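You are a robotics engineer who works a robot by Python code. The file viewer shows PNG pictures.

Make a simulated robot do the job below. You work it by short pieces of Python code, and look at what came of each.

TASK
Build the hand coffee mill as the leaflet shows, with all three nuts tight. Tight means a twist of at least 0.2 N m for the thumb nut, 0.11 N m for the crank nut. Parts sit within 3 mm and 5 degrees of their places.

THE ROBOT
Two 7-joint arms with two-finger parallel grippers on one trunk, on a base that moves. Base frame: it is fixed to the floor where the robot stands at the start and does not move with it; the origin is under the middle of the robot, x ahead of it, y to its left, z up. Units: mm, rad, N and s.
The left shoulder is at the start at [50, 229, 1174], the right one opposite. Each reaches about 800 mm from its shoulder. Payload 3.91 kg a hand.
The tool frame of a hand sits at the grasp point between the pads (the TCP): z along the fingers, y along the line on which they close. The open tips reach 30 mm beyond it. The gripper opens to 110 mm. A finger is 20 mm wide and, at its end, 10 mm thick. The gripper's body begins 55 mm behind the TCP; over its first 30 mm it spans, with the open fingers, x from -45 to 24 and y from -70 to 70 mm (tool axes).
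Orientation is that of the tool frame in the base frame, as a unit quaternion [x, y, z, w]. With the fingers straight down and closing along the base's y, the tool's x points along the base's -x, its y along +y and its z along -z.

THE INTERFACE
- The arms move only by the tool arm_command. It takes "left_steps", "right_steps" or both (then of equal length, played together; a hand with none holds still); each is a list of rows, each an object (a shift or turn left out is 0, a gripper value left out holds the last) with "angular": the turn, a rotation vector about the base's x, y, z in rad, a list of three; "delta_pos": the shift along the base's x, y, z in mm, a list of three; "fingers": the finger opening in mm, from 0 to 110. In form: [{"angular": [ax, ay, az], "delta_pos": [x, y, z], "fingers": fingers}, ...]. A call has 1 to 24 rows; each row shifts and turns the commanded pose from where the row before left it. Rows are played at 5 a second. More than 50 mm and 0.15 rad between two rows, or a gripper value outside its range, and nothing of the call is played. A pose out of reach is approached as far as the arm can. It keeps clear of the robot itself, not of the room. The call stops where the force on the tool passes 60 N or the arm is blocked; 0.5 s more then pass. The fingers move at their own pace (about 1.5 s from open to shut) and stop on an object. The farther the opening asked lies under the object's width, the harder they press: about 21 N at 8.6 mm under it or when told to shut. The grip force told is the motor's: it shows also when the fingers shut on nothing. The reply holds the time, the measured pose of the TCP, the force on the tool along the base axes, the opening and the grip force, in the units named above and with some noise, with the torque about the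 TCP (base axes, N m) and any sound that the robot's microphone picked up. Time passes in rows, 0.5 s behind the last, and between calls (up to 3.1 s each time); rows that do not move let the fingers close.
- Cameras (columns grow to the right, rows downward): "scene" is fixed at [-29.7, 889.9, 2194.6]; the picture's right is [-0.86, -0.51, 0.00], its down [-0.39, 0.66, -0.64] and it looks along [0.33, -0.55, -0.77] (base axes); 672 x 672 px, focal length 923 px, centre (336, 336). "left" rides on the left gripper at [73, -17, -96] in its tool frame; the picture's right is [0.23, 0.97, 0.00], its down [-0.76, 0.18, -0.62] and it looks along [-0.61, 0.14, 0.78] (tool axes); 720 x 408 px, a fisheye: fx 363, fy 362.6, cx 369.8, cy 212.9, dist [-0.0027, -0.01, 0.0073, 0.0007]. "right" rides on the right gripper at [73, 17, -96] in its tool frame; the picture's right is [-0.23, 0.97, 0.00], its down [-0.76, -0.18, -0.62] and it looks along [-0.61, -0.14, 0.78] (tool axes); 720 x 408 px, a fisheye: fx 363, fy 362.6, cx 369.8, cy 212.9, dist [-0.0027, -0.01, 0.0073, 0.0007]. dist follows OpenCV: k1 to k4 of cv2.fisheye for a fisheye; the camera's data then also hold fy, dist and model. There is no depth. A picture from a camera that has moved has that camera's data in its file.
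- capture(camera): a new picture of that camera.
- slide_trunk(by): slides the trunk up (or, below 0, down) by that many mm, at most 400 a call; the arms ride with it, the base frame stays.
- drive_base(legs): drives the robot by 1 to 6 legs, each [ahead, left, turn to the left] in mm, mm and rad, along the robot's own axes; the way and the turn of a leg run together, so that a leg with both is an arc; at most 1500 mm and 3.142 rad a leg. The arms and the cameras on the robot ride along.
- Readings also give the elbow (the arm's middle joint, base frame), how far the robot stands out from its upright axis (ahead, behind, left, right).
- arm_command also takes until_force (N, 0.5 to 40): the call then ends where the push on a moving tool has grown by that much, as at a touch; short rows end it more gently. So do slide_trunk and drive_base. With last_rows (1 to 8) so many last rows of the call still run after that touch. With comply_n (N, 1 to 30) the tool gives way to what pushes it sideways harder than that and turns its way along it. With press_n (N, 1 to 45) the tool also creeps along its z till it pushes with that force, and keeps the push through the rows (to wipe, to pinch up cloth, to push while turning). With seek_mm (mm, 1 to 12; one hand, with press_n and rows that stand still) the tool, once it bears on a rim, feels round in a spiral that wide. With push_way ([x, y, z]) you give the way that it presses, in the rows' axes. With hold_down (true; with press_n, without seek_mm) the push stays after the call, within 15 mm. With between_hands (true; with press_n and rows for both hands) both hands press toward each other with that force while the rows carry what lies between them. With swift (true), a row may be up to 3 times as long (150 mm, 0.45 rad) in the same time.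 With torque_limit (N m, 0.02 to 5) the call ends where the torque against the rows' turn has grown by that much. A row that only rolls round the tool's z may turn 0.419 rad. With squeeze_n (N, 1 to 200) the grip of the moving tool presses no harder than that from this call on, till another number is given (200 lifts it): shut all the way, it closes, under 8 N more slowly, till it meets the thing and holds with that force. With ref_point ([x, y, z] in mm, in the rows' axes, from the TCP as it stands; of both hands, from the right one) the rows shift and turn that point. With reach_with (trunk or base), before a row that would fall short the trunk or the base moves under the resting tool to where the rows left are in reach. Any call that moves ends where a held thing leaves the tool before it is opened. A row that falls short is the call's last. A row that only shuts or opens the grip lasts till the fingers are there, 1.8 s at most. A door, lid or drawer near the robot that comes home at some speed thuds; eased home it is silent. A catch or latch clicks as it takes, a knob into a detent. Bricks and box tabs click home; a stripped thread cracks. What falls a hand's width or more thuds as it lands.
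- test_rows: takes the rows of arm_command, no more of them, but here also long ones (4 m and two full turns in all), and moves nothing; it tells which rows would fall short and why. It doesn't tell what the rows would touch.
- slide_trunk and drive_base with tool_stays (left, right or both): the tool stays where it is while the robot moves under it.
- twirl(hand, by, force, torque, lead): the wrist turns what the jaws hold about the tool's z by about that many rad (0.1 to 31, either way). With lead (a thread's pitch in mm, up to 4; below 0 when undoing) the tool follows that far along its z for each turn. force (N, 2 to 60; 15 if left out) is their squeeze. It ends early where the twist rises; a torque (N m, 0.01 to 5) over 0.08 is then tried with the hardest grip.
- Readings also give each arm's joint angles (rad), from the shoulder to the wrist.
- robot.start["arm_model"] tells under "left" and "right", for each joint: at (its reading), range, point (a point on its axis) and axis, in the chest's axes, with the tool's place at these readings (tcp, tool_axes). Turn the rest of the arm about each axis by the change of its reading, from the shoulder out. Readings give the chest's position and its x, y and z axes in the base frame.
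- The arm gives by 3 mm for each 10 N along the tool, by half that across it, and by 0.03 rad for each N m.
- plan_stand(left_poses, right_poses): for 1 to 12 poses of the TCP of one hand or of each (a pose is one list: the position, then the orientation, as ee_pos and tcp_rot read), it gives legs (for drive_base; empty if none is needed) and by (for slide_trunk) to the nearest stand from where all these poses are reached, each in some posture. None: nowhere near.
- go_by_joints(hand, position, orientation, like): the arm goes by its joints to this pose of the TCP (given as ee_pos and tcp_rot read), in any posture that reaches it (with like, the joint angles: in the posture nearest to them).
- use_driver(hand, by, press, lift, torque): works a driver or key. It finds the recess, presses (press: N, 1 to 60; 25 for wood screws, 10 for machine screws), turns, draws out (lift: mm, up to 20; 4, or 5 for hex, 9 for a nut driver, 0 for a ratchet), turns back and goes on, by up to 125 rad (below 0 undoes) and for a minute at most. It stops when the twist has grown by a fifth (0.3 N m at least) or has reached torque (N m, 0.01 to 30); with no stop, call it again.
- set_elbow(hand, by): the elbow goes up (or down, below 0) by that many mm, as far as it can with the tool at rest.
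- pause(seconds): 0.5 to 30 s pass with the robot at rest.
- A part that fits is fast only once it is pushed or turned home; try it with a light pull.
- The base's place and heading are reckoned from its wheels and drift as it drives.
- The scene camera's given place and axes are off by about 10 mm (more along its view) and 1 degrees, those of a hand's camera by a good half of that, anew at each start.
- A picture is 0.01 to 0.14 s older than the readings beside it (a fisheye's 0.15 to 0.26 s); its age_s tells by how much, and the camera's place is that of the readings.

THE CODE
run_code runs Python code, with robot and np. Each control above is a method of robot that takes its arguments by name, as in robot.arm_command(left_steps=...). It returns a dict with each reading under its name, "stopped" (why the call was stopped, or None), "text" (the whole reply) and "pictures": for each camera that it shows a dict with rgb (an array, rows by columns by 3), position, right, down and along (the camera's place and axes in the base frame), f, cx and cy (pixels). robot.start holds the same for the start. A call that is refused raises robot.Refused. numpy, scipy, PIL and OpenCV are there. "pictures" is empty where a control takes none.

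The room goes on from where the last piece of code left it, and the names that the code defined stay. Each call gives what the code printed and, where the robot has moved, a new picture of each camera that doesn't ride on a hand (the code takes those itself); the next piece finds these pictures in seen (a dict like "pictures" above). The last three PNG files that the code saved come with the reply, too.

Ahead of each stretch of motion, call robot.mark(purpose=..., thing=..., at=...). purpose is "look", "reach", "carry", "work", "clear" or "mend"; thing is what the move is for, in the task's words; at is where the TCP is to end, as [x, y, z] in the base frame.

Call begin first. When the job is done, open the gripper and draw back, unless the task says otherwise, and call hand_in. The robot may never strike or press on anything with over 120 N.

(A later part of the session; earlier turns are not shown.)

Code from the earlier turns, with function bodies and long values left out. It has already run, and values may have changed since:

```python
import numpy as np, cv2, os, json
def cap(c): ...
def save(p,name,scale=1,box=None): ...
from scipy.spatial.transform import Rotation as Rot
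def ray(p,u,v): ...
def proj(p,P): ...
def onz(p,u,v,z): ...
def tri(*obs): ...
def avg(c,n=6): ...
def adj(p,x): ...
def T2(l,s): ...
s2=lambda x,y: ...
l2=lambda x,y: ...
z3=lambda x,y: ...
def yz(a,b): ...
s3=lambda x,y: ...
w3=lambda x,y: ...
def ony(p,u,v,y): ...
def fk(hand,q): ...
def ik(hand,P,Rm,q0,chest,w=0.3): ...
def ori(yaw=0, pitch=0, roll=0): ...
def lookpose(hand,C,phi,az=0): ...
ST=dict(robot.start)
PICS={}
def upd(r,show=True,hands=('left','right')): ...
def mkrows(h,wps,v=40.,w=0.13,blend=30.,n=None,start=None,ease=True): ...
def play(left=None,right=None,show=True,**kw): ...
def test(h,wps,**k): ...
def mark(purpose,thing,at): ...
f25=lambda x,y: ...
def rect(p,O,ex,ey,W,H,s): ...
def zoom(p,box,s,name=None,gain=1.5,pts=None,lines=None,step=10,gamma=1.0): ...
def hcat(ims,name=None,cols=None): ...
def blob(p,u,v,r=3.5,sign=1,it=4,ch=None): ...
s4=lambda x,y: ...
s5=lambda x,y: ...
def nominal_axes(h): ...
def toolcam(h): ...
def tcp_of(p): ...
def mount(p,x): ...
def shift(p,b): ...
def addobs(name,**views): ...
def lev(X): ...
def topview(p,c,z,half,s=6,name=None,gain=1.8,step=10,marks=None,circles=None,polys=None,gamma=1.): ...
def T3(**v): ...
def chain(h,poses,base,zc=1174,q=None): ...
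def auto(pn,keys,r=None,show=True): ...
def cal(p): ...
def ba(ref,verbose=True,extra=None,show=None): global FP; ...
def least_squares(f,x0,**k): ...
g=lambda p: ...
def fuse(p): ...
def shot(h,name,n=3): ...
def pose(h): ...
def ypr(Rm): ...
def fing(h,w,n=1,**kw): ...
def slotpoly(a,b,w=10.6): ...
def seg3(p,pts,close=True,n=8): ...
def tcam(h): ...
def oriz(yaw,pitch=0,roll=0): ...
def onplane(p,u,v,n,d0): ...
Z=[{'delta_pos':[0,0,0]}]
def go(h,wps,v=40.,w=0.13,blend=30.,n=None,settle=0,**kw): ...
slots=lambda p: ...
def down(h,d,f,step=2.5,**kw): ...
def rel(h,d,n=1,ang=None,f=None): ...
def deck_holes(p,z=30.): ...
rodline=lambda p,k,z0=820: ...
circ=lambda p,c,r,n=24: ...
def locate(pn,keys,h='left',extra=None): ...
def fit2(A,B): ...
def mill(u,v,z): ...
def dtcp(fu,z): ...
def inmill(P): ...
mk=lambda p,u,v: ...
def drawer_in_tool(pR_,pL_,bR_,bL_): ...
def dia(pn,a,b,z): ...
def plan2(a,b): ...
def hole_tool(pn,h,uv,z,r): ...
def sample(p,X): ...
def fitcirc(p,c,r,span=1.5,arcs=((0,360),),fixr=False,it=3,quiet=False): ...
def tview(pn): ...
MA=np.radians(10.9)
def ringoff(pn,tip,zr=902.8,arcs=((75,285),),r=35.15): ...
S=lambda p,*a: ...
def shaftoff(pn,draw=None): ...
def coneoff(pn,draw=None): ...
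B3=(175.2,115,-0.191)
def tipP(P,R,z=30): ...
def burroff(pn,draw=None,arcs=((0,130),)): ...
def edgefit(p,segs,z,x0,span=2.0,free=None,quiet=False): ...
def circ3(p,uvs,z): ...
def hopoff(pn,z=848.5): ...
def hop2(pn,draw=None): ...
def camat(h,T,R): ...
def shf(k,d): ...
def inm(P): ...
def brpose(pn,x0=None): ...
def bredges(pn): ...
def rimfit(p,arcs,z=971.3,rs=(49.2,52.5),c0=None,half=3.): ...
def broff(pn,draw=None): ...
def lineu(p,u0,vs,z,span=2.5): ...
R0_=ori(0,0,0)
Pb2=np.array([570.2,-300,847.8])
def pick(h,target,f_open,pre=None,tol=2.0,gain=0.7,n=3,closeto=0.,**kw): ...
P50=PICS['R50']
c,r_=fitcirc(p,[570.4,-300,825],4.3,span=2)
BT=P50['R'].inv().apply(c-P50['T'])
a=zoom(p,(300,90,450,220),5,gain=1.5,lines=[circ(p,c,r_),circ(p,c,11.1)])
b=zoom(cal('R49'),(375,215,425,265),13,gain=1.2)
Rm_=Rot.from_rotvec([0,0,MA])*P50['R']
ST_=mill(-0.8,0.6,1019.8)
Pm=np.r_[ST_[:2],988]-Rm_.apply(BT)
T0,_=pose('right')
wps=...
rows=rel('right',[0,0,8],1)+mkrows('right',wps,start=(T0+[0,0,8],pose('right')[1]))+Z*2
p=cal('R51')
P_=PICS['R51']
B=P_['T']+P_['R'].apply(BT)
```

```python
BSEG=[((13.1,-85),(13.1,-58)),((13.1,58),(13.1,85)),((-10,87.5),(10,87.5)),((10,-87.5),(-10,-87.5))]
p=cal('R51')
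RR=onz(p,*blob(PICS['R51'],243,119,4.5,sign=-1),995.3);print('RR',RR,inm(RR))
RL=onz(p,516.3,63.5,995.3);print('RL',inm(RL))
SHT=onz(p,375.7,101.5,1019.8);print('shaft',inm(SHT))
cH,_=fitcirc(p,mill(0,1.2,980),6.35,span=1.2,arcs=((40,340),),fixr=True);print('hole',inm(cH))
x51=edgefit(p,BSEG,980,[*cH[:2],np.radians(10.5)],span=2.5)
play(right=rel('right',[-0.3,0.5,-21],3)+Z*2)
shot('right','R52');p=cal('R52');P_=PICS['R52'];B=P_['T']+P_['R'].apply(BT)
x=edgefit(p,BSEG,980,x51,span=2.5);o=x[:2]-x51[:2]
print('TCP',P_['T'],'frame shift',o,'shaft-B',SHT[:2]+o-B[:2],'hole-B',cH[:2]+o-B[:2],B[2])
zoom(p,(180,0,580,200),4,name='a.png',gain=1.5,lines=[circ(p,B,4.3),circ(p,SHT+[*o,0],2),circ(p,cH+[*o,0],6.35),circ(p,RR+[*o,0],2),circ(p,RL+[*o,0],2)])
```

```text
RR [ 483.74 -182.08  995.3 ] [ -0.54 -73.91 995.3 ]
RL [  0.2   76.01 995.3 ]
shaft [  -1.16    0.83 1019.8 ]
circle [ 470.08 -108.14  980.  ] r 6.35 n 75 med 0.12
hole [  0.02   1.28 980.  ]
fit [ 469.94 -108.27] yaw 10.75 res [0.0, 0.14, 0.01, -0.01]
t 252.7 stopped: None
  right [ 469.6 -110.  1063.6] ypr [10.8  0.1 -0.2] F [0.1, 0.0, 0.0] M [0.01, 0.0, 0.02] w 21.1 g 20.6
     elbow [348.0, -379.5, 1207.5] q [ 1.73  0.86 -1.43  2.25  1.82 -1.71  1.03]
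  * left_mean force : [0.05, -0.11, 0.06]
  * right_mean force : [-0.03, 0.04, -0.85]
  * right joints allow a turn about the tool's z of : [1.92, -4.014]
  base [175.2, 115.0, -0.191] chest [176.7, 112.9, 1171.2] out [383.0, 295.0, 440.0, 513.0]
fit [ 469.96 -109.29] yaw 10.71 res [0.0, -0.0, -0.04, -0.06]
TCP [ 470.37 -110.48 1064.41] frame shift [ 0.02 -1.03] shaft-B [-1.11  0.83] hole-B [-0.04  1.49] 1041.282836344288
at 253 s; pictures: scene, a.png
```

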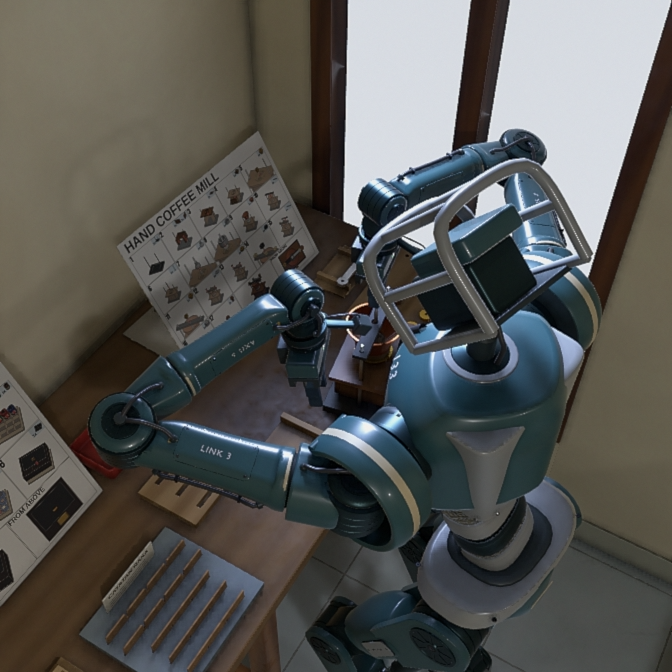

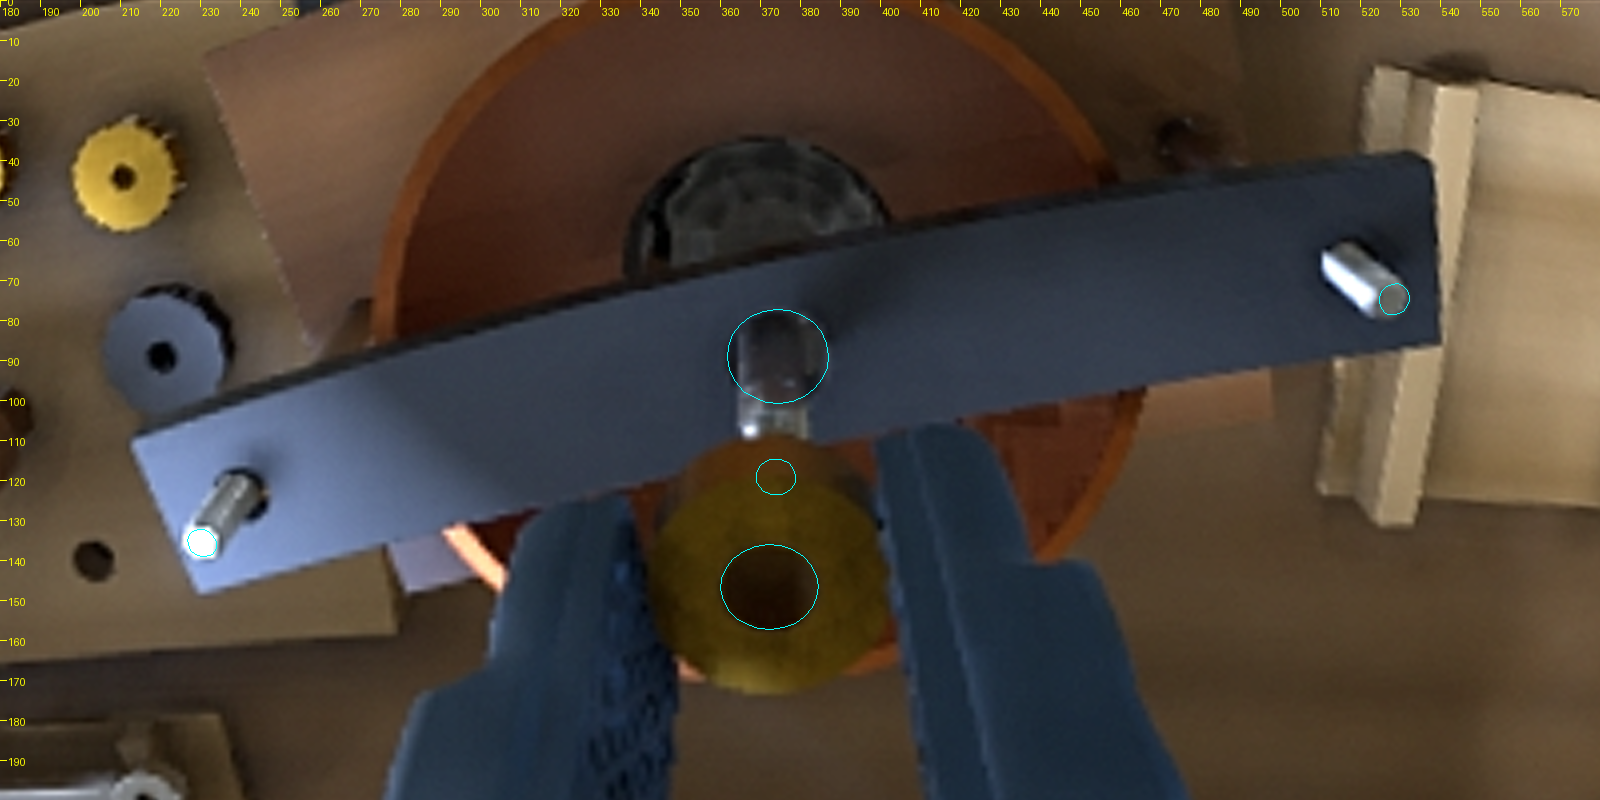

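```python
def reg(pn,tip,span=2.5,segs=None):
    p=cal(pn);P_=PICS[pn];B=P_['T']+P_['R'].apply(tip)
    x=edgefit(p,segs or BSEG,980,x51,span=span);o=np.r_[x[:2]-x51[:2],0]
    print('TCP',P_['T'],'B',B,'shift',o[:2]);return o,B
r=play(right=rel('right',[-0.8,0.9,-3],1)+rel('right',[0,0,-28],12)+rel('right',[0.7,0.4,-10],4),until_force=3)
upd(robot.pause(seconds=0.5),False);print(ST['right_mean force'])
shot('right','R53');o,B=reg('R53',BT);print('hole-B',cH+o-B)
p=cal('R53');zoom(p,(280,60,480,240),5,name='a.png',gain=1.5,lines=[circ(p,B,4.3),circ(p,SHT+o,2),circ(p,cH+o,6.35)])
```

```text
t 255.1 stopped: stopped in row 9 (right hand): the force on the tool changed by as much as was asked; the commanded pose now lies on the row's line, as far along as the tool got
  right [ 468.3 -107.  1047.4] ypr [10.8  0.1 -0.2] F [0.1, -0.1, 0.6] M [0.04, 0.03, -0.02] w 21.1 g 20.6
     elbow [347.4, -379.7, 1199.3] q [ 1.69  0.86 -1.45  2.27  1.77 -1.69  1.04]
  * right joints allow a turn about the tool's z of : [1.92, -4.014]
  * stopped in row 9 (right hand) : the force on the tool changed by as much as was asked; the commanded pose now lies on the row's line, as far along as the tool got
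  base [175.2, 115.0, -0.191] chest [176.6, 112.9, 1171.2] out [383.0, 295.0, 440.0, 513.0]
[-0.04, -0.07, 0.65]
fit [ 470.43 -107.85] yaw 10.72 res [0.01, -0.02, -0.07, -0.46]
TCP [ 469.   -107.58 1047.43] B [ 468.77 -107.78 1024.31] shift [0.49 0.42]
hole-B [  1.79   0.06 -44.31]
at 256 s; pictures: scene, a.png
```

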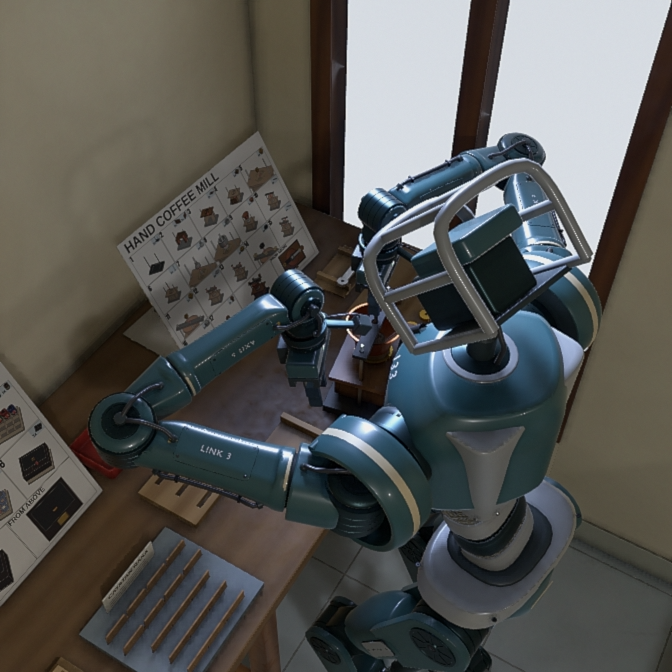

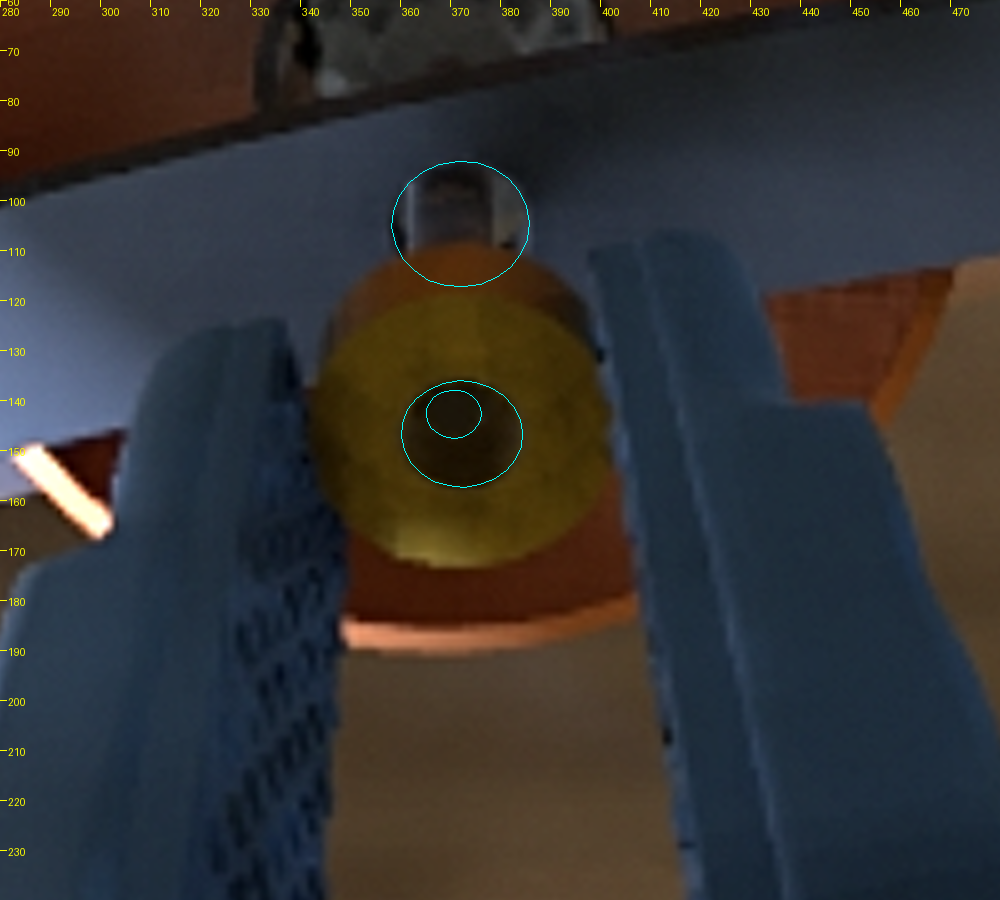

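```python
r=play(right=rel('right',[0.9,-0.5,0.8],2)+rel('right',[0,0,-14],8)+rel('right',[0.6,0.3,-11],5),until_force=3)
upd(robot.pause(seconds=0.5),False);print(ST['right_mean force'])
shot('right','R54');o,B=reg('R54',BT);print('hole-B',cH+o-B,'shaft-B',SHT+o-B)
p=cal('R54');zoom(p,(280,60,480,240),5,name='a.png',gain=1.8,lines=[circ(p,B,4.3),circ(p,SHT+o,2),circ(p,cH+o,6.35)])
```

```text
t 257.0 stopped: stopped in row 5 (right hand): the force on the tool changed by as much as was asked; the commanded pose now lies on the row's line, as far along as the tool got
  right [ 467.4 -109.6 1047.3] ypr [10.8  0.1 -0.2] F [0.3, -0.5, -0.5] M [-0.01, -0.03, 0.0] w 21.1 g 21.1
     elbow [347.4, -381.4, 1202.2] q [ 1.69  0.87 -1.45  2.27  1.77 -1.69  1.04]
  * right joints allow a turn about the tool's z of : [1.92, -4.014]
  * stopped in row 5 (right hand) : the force on the tool changed by as much as was asked; the commanded pose now lies on the row's line, as far along as the tool got
  base [175.2, 115.0, -0.191] chest [176.7, 112.9, 1171.1] out [383.0, 295.0, 440.0, 514.0]
[0.18, 0.16, -0.31]
fit [ 469.95 -108.55] yaw 10.75 res [-0.0, 0.0, -0.06, -0.54]
TCP [ 468.54 -109.53 1047.29] B [ 468.3  -109.71 1024.16] shift [ 0.01 -0.29]
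hole-B [  1.78   1.28 -44.16] shaft-B [ 0.71  0.62 -4.36]
at 258 s; pictures: scene, a.png
```

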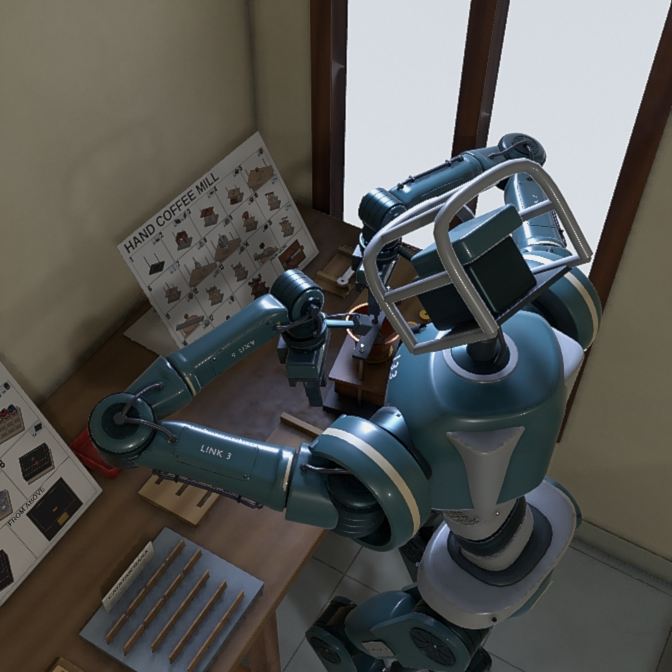

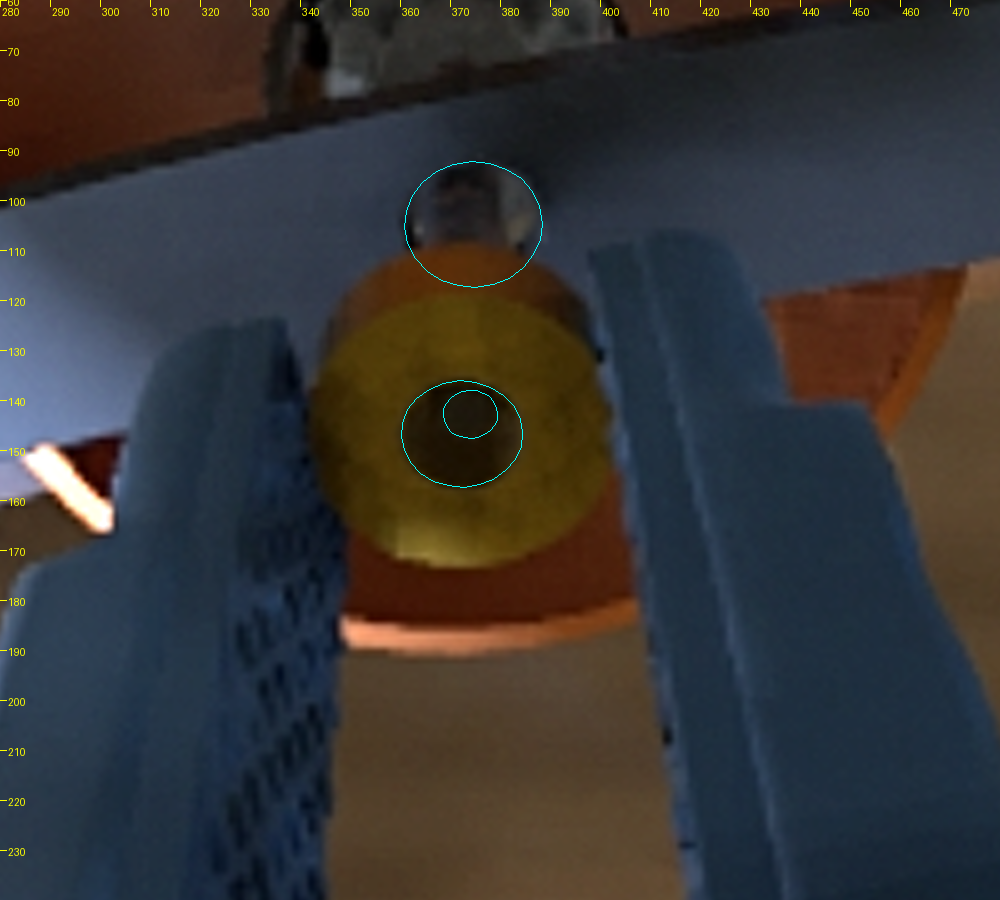

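```python
r=play(right=rel('right',[1.5,1.1,0],3)+Z*3,press_n=2)
print(ST['right_mean force'])
shot('right','R55');o,B=reg('R55',BT);print('hole-B',cH+o-B,'shaft-B',SHT+o-B)
p=cal('R55');zoom(p,(280,60,480,240),5,name='a.png',gain=1.8,lines=[circ(p,B,4.3),circ(p,SHT+o,2),circ(p,cH+o,6.35)])
```

```text
t 259.0 stopped: None
  right [ 469.5 -108.9 1042.7] ypr [10.8  0.1 -0.2] F [-0.2, -0.3, 0.5] M [-0.01, 0.04, -0.03] w 21.1 g 21.2
     elbow [347.9, -382.6, 1196.5] q [ 1.68  0.87 -1.45  2.27  1.76 -1.68  1.04]
  * left_mean force : [0.46, 0.08, 0.27]
  * right_mean force : [-0.11, -0.07, -0.36]
  * right joints allow a turn about the tool's z of : [1.92, -4.014]
  base [175.2, 115.0, -0.191] chest [176.7, 112.9, 1171.2] out [383.0, 295.0, 440.0, 514.0]
[-0.11, -0.07, -0.36]
fit [ 470.08 -108.65] yaw 10.81 res [-0.01, -0.03, 0.11, 0.09]
TCP [ 470.16 -108.78 1042.96] B [ 469.96 -108.98 1019.84] shift [ 0.14 -0.38]
hole-B [  0.25   0.45 -39.84] shaft-B [-0.82 -0.21 -0.04]
at 259 s; pictures: scene, a.png
```

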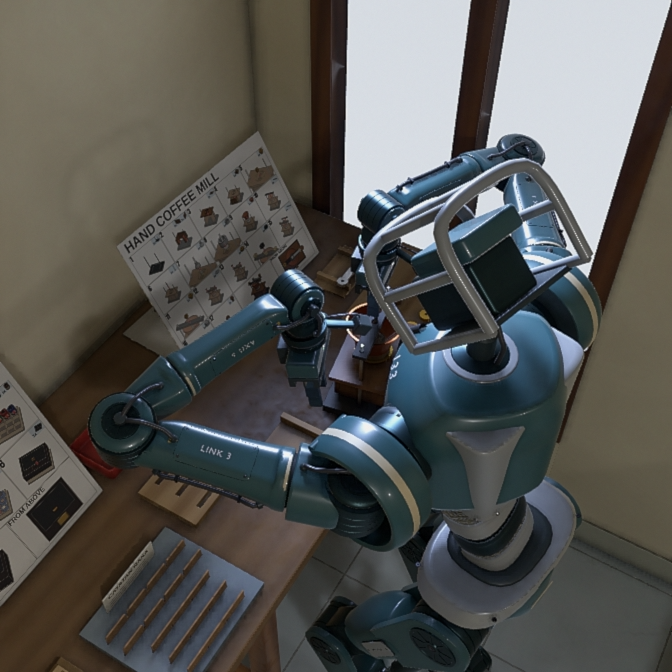

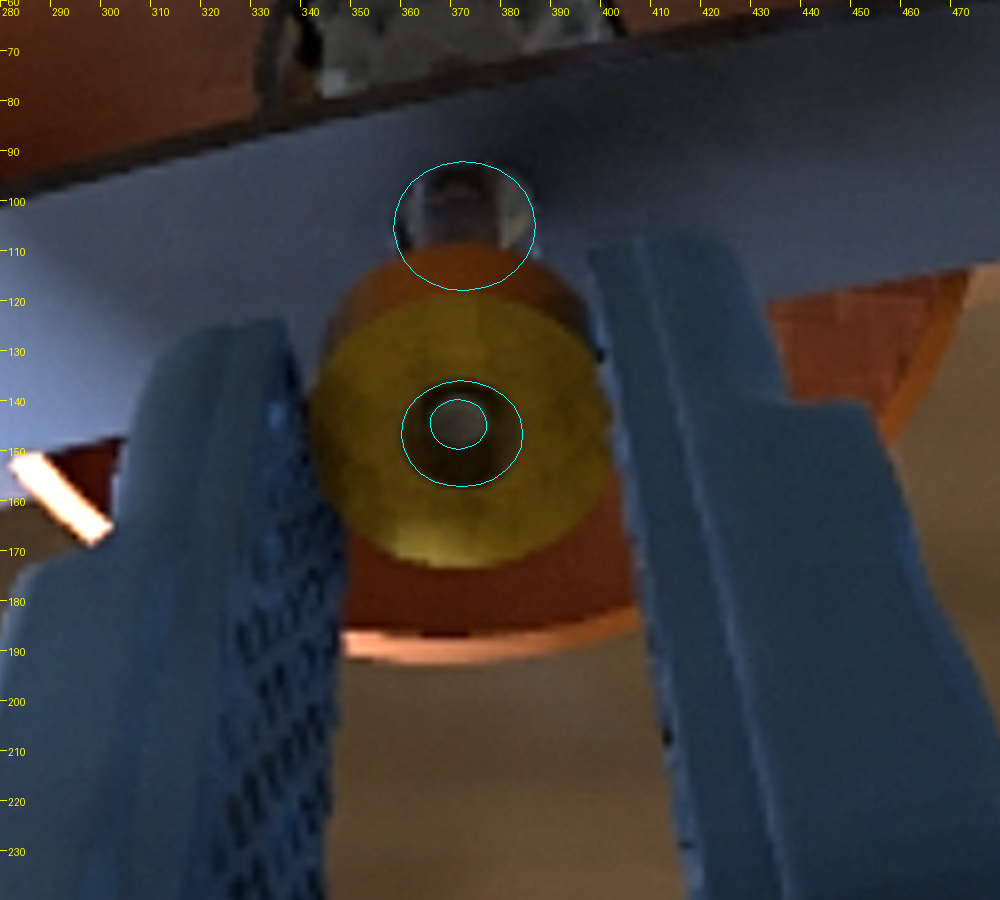

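```python
r=play(right=rel('right',[0.1,0.2,-20],8)+rel('right',[0,0,-14],9),until_force=3)
upd(robot.pause(seconds=0.5),False);print(ST['right_mean force'])
shot('right','R56');o,B=reg('R56',BT);print('hole-B',cH+o-B,'shaft-B',SHT+o-B)
```

```text
t 261.8 stopped: stopped in row 12 (right hand): the force on the tool changed by as much as was asked; the commanded pose now lies on the row's line, as far along as the tool got
  right [ 469.  -106.7 1020.2] ypr [10.8  0.1 -0.2] F [0.4, -0.2, 0.7] M [-0.01, 0.0, 0.0] w 21.1 g 21.1
     elbow [350.9, -380.5, 1184.1] q [ 1.63  0.87 -1.49  2.28  1.69 -1.65  1.04]
  * right joints allow a turn about the tool's z of : [1.92, -4.014]
  * stopped in row 12 (right hand) : the force on the tool changed by as much as was asked; the commanded pose now lies on the row's line, as far along as the tool got
  base [175.2, 115.0, -0.191] chest [176.6, 112.9, 1171.2] out [383.0, 295.0, 440.0, 514.0]
[0.1, 0.13, 0.43]
fit [ 470.17 -107.64] yaw 10.87 res [-0.02, 0.03, -0.04, -0.78]
TCP [ 469.54 -108.   1019.69] B [ 469.31 -108.19  996.56] shift [0.23 0.62]
hole-B [  1.     0.68 -16.56] shaft-B [-0.08  0.02 23.24]
at 262 s; pictures: scene
```

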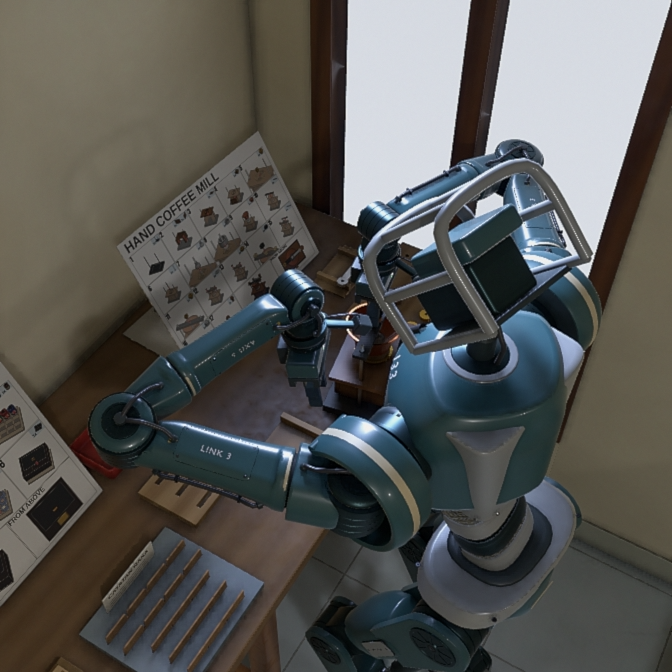

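```python
mark('work','second bush into the bridge',Pm)
r=play(right=rel('right',[1.1,0.5,0],3)+Z*5,press_n=4)
print(ST['right_mean force'])
shot('right','R57');o,B=reg('R57',BT);print('hole-B',cH+o-B)
```

```text
t 264.1 stopped: None
  right [ 468.  -106.8 1020.3] ypr [10.8  0.2 -0.2] F [-1.2, -1.2, 2.6] M [-0.02, 0.04, 0.02] w 21.1 g 21.3
     elbow [350.9, -380.5, 1184.1] q [ 1.63  0.87 -1.49  2.28  1.68 -1.65  1.04]
  * left_mean force : [0.13, 0.15, -0.15]
  * right_mean force : [-0.29, -0.66, 3.88]
  * right joints allow a turn about the tool's z of : [1.92, -4.014]
  base [175.2, 115.0, -0.191] chest [176.6, 112.9, 1171.1] out [383.0, 295.0, 440.0, 513.0]
[-0.29, -0.66, 3.88]
fit [ 468.8  -106.88] yaw 10.79 res [0.01, 0.04, -0.08, -0.37]
TCP [ 468.92 -106.76 1019.32] B [ 468.65 -106.94  996.19] shift [-1.14  1.38]
hole-B [  0.28   0.19 -16.19]
at 264 s; pictures: scene
```

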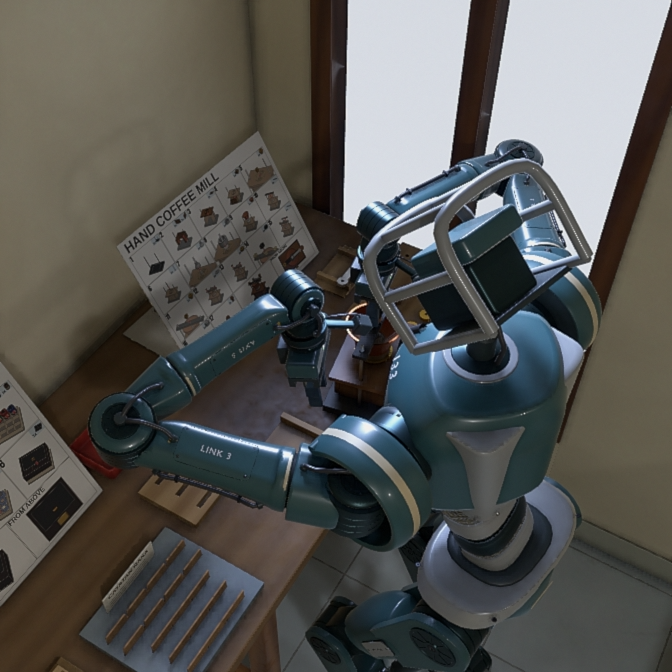

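```python
r=play(right=rel('right',[0.9,0.2,0],3)+Z*4,press_n=3)
print(ST['right_mean force'])
shot('right','R58');o,B=reg('R58',BT);print('hole-B',cH+o-B)
```

```text
t 265.9 stopped: None
  right [ 470.5 -107.2 1015.1] ypr [10.8  0.1 -0.2] F [0.6, 0.2, 0.2] M [0.01, 0.0, 0.0] w 21.1 g 21.0
     elbow [348.8, -382.1, 1183.1] q [ 1.62  0.87 -1.49  2.28  1.67 -1.64  1.04]
  * left_mean force : [0.01, 0.0, -0.07]
  * right_mean force : [-0.05, 0.03, -0.21]
  * right joints allow a turn about the tool's z of : [1.92, -4.014]
  base [175.2, 115.0, -0.191] chest [176.7, 112.9, 1171.2] out [383.0, 295.0, 440.0, 513.0]
[-0.05, 0.03, -0.21]
fit [ 469.54 -108.37] yaw 10.78 res [0.0, 0.02, -0.01, 0.03]
TCP [ 470.58 -107.64 1014.83] B [ 470.34 -107.84  991.71] shift [-0.4 -0.1]
hole-B [ -0.66  -0.4  -11.71]
at 266 s; pictures: scene
```

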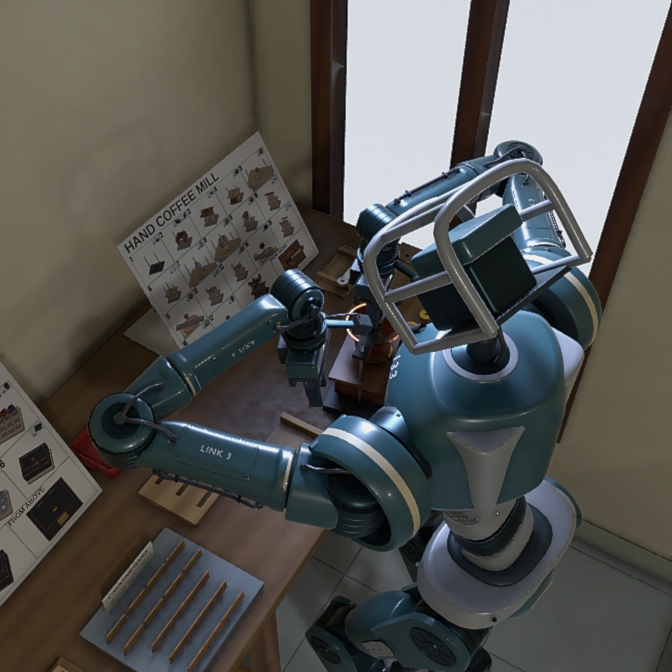

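```python
r=play(right=rel('right',[-0.3,-0.1,-1.5],1)+Z*3,press_n=6)
shot('right','R59');o,B=reg('R59',BT);print('hole-B',cH+o-B)
for k in ('R21','R30','R49','R13'):
    p=cal(k)
    try:
        c1=fitcirc(p,[452.6,-409.8,825.6],9.3,span=2.5);c2=fitcirc(p,[488.8,-439.1,818.2],9.3,span=2.5)
    except Exception as e: print(k,e)
topview(PICS['R21'] and 'R21',(470,-430),824,(55,50),8,name='a.png',gain=1.5)
```

```text
t 267.1 stopped: None
  right [ 470.3 -107.2 1011.2] ypr [10.8  0.  -0.2] F [-1.1, 0.7, 5.4] M [-0.02, -0.02, 0.02] w 21.1 g 21.0
     elbow [350.0, -383.0, 1179.1] q [ 1.61  0.87 -1.5   2.28  1.66 -1.64  1.04]
  * left_mean force : [-0.13, 0.13, -0.19]
  * right_mean force : [-0.87, -0.45, 6.33]
  * right joints allow a turn about the tool's z of : [1.92, -4.014]
  base [175.2, 115.0, -0.191] chest [176.4, 113.0, 1171.2] out [383.0, 295.0, 440.0, 513.0]
fit [ 470.02 -108.32] yaw 10.80 res [-0.0, 0.04, -0.0, -0.1]
TCP [ 470.97 -107.8  1011.39] B [ 470.79 -108.    988.27] shift [ 0.08 -0.06]
hole-B [-0.63 -0.2  -8.27]
circle [ 451.41 -410.36  825.6 ] r 9.09 n 90 med 0.10
circle [ 488.17 -439.32  818.2 ] r 9.19 n 90 med 0.10
circle [ 451.3  -409.08  825.6 ] r 9.12 n 90 med 0.10
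circle [ 487.62 -437.91  818.2 ] r 8.90 n 90 med 0.07
circle [ 452.6 -409.8  825.6] r 9.30 n 0 med nan
circle [ 488.63 -439.07  818.2 ] r 9.00 n 90 med 0.04
circle [ 452.59 -408.94  825.6 ] r 9.05 n 74 med 0.05
circle [ 489.08 -437.32  818.2 ] r 8.94 n 90 med 0.06
at 267 s; pictures: scene, a.png
```

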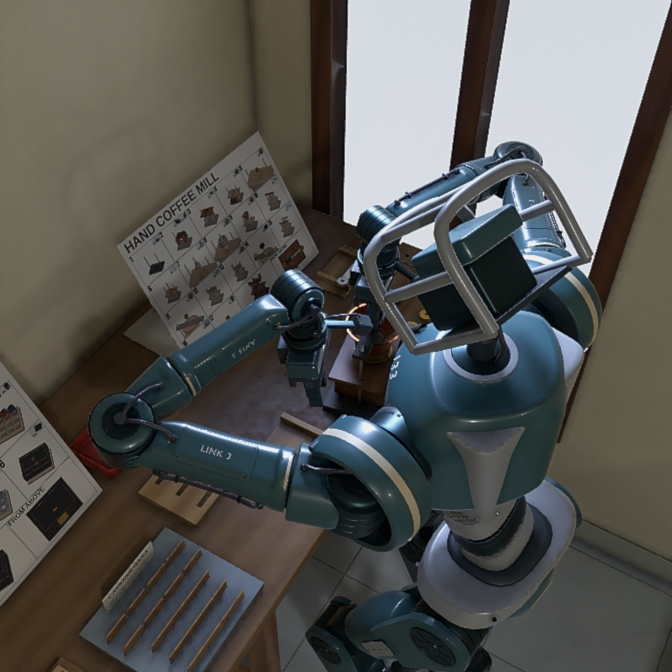

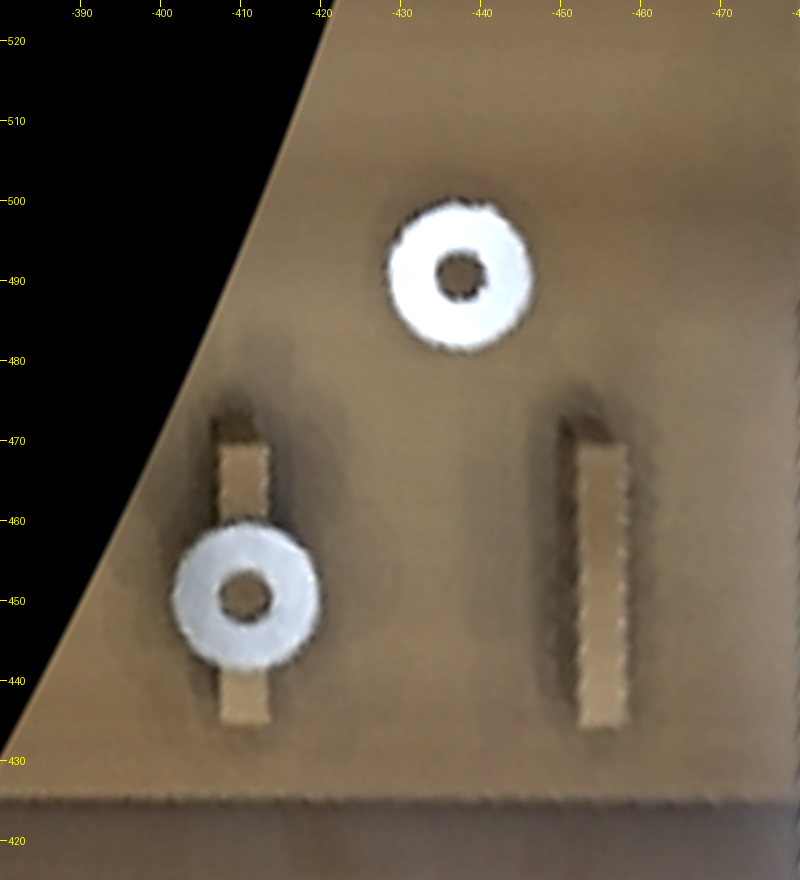

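```python
T0,R0=pose('right')
W1=np.array([451.8,-409.8,825.8]);Pw=W1+[0,0,26]
wps=[(T0+[0,0,50],None,30),(T0+[15,-70,62],ori(8,0,0),30),([460,-330,990],R0_,30),(Pw+[0,0,60],R0_,30),(Pw+[0,0,28],R0_,30)]
chain('right',[(str(i),w[0],w[1] or R0) for i,w in enumerate(wps)]+[('g',Pw,R0_),('w2',[488.6,-438.8,847],R0_)],B3,1171)
mark('clear','second bush',T0+[0,0,50])
play(right=[{'fingers':30.}]*2,show=False)
mark('reach','first washer',Pw)
go('right',wps,settle=2)
shot('right','R60');p=cal('R60')
c,r_=fitcirc(p,W1,9.0,span=2.5);c2,r2=fitcirc(p,[488.6,-438.8,818.4],9.0,span=2.5);print(PICS['R60']['T'])
zoom(p,(0,0,720,408),2,name='a.png',gain=1.3,step=50,lines=[circ(p,c,r_),circ(p,c2,r2)])
```

```text
0 err 0.0 [ 1.71  0.86 -1.42  2.24  1.8  -1.72  1.03] elbow [ 350. -378. 1204.] wrist local [ 333. -162.   80.]
  1 err 0.0 [ 1.71  1.04 -1.4   2.16  1.8  -1.77  0.81] elbow [ 300. -405. 1199.] wrist local [ 361. -228.   92.]
  2 err 0.0 [ 1.57  1.46 -1.53  2.05  1.58 -1.6   0.41] elbow [ 177. -430. 1171.] wrist local [ 364. -383.    9.]
  3 err 0.0 [ 1.44  1.51 -1.65  1.83  1.51 -1.36  0.13] elbow [ 158. -429. 1164.] wrist local [ 371. -463.  -69.]
  4 err 0.0 [ 1.38  1.49 -1.69  1.8   1.48 -1.27  0.14] elbow [ 166. -429. 1160.] wrist local [ 371. -463. -101.]
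  g err 0.0 [ 1.33  1.46 -1.73  1.77  1.46 -1.19  0.14] elbow [ 174. -429. 1155.] wrist local [ 371. -463. -129.]
  w2 err 0.0 [ 1.34  1.34 -1.72  1.55  1.52 -1.2   0.03] elbow [ 209. -428. 1147.] wrist local [ 413. -484. -134.]
t 271.4 stopped: None
  right [ 450.9 -408.7  876.8] ypr [0.2 0.1 0.2] F [0.7, -0.1, -0.5] M [-0.05, 0.02, 0.0] w 30.3 g 0.1
     elbow [169.4, -429.7, 1159.2] q [ 1.25  1.49 -1.57  1.81  1.47 -1.27  0.14]
  * left_mean force : [-0.13, 0.3, -0.12]
  * right_mean force : [0.77, -0.17, -0.59]
  * right joints allow a turn about the tool's z of : [2.793, -3.142]
  base [175.2, 115.0, -0.191] chest [176.6, 112.9, 1171.2] out [415.0, 295.0, 440.0, 592.0]
circle [ 451.79 -410.21  825.8 ] r 9.12 n 90 med 0.07
circle [ 488.44 -438.34  818.4 ] r 8.27 n 90 med 0.20
[ 450.71 -409.35  877.87]
at 271 s; pictures: scene, a.png
```

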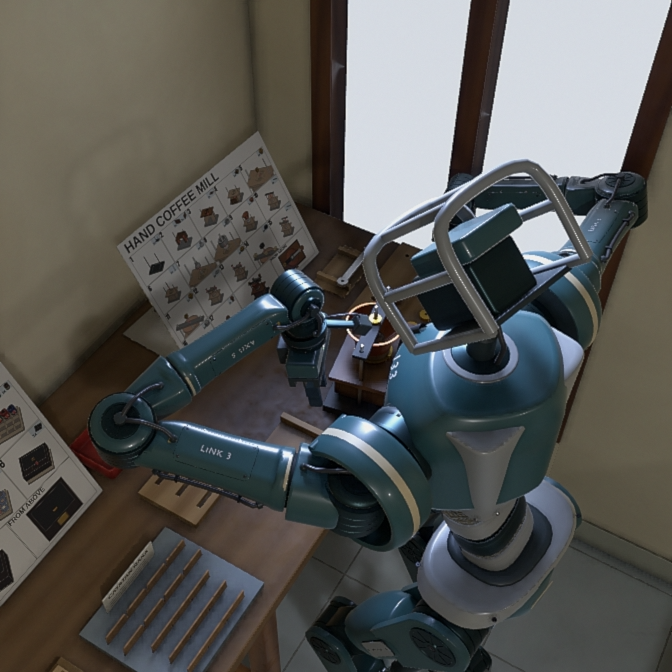

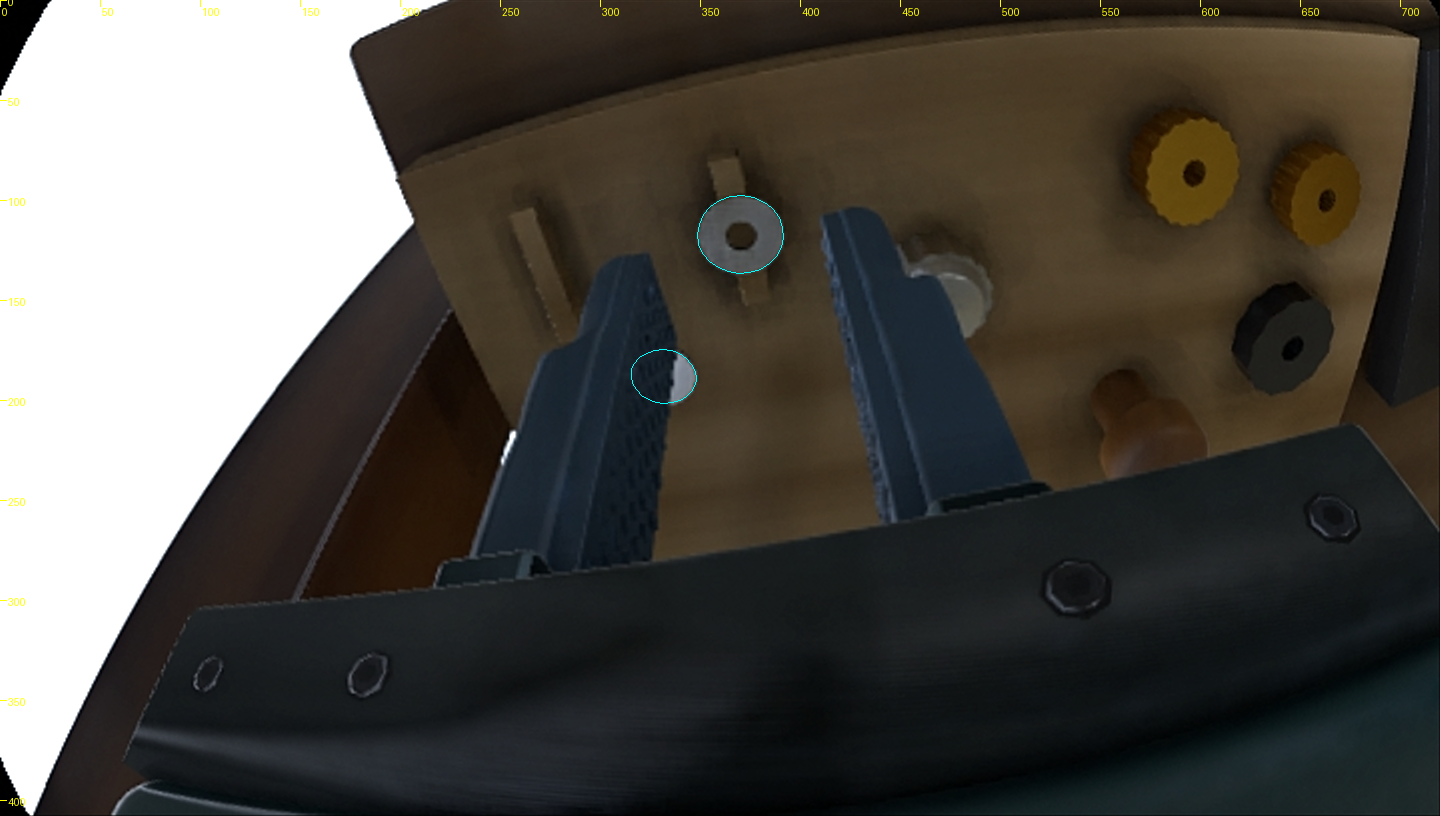

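```python
pick('right',[451.8,-410.2,852.0],26,squeeze_n=12)
shot('right','R61');p=cal('R61');P61=PICS['R61'];print(P61['T'])
c,r_=fitcirc(p,[451.8,-410.2,826.3],3.2,span=1.5);c2,r2=fitcirc(p,c,9,span=1.5,arcs=((-50,50),(130,230)));WT=P61['R'].inv().apply(c-P61['T']);print(WT)
zoom(p,(300,90,450,220),6,name='a.png',gain=1.8,lines=[circ(p,c,r_),circ(p,c2,r2)])
```

```text
rest [-0.27  0.37 -3.57]
t 273.7 stopped: None
  right [ 451.6 -410.2  851.5] ypr [-0.1  0.1  0.1] F [-0.4, 0.5, 0.1] M [-0.01, 0.03, 0.02] w 17.2 g 12.6
     elbow [173.3, -431.1, 1153.1] q [ 1.21  1.46 -1.59  1.78  1.45 -1.21  0.15]
  * left_mean force : [0.39, 0.38, -0.08]
  * right_mean force : [-0.08, -0.22, 0.24]
  * right joints allow a turn about the tool's z of : [2.793, -3.142]
  base [175.2, 115.0, -0.191] chest [176.7, 112.9, 1171.2] out [417.0, 295.0, 440.0, 591.0]
[ 452.05 -410.08  851.76]
circle [ 451.5 -409.9  826.3] r 3.21 n 90 med 0.06
circle [ 451.45 -409.86  826.3 ] r 9.02 n 50 med 0.05
[ 0.5   0.13 25.46]
at 274 s; pictures: scene, a.png
```

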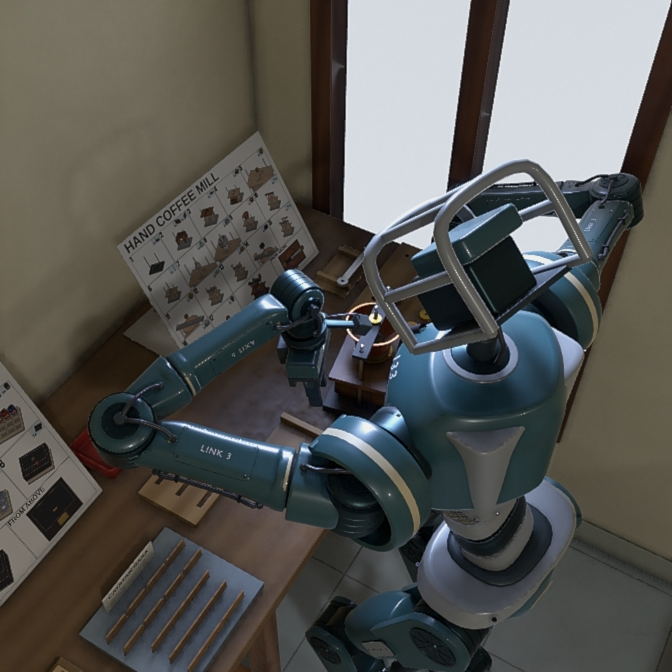

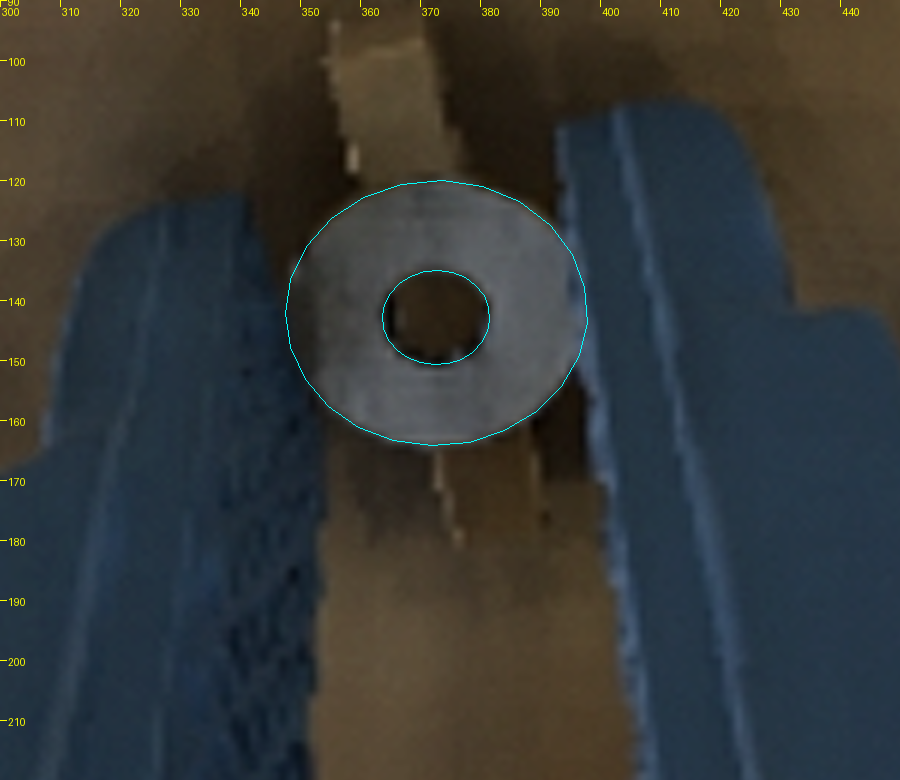

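```python
Rm_=ori(10.9,0,0)
Pm=np.r_[RL[:2],981.6]-Rm_.apply(WT);print(Pm)
T0,_=pose('right')
wps=[(T0+[0,0,60],None,None),([485,-270,1050],None,None),(mill(30,0,1072),Rm_,None),(Pm+[3,-8,56],Rm_,None),(Pm+[0,0,38],Rm_,None)]
r=test('right',wps)
if 'every row' in r['text']:
    mark('carry','first washer',Pm)
    go('right',wps,settle=2)
    shot('right','R62');p=cal('R62');P_=PICS['R62'];B=P_['T']+P_['R'].apply(WT);print(P_['T'],B)
    zoom(p,(0,0,720,408),2,name='a.png',gain=1.5,step=50,lines=[circ(p,B,3.2),circ(p,RL,2),circ(p,SHT,2)])
    zoom(p,(330,60,420,175),8,name='b.png',gain=1.8,lines=[circ(p,B,3.2),circ(p,RL,2),circ(p,RL-[0,0,15],3.6)])
```

```text
[ 456.64  -34.76 1007.06]
every row is in reach
t 277.2 stopped: None
  right [ 456.7  -31.7 1044.1] ypr [10.8  0.3  0.1] F [-0.3, 0.9, -0.3] M [-0.01, 0.0, 0.01] w 17.2 g 12.0
     elbow [411.4, -327.2, 1206.1] q [ 1.69  0.6  -1.45  2.26  1.77 -1.65  1.29]
  * left_mean force : [-0.09, 0.06, -0.04]
  * right_mean force : [0.45, 0.59, -0.58]
  * right joints allow a turn about the tool's z of : [1.745, -4.189]
  base [175.2, 115.0, -0.191] chest [176.7, 113.6, 1171.0] out [383.0, 295.0, 440.0, 449.0]
[ 456.95  -31.88 1044.1 ] [ 456.31  -31.82 1018.64]
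at 277 s; pictures: scene, a.png, b.png
```

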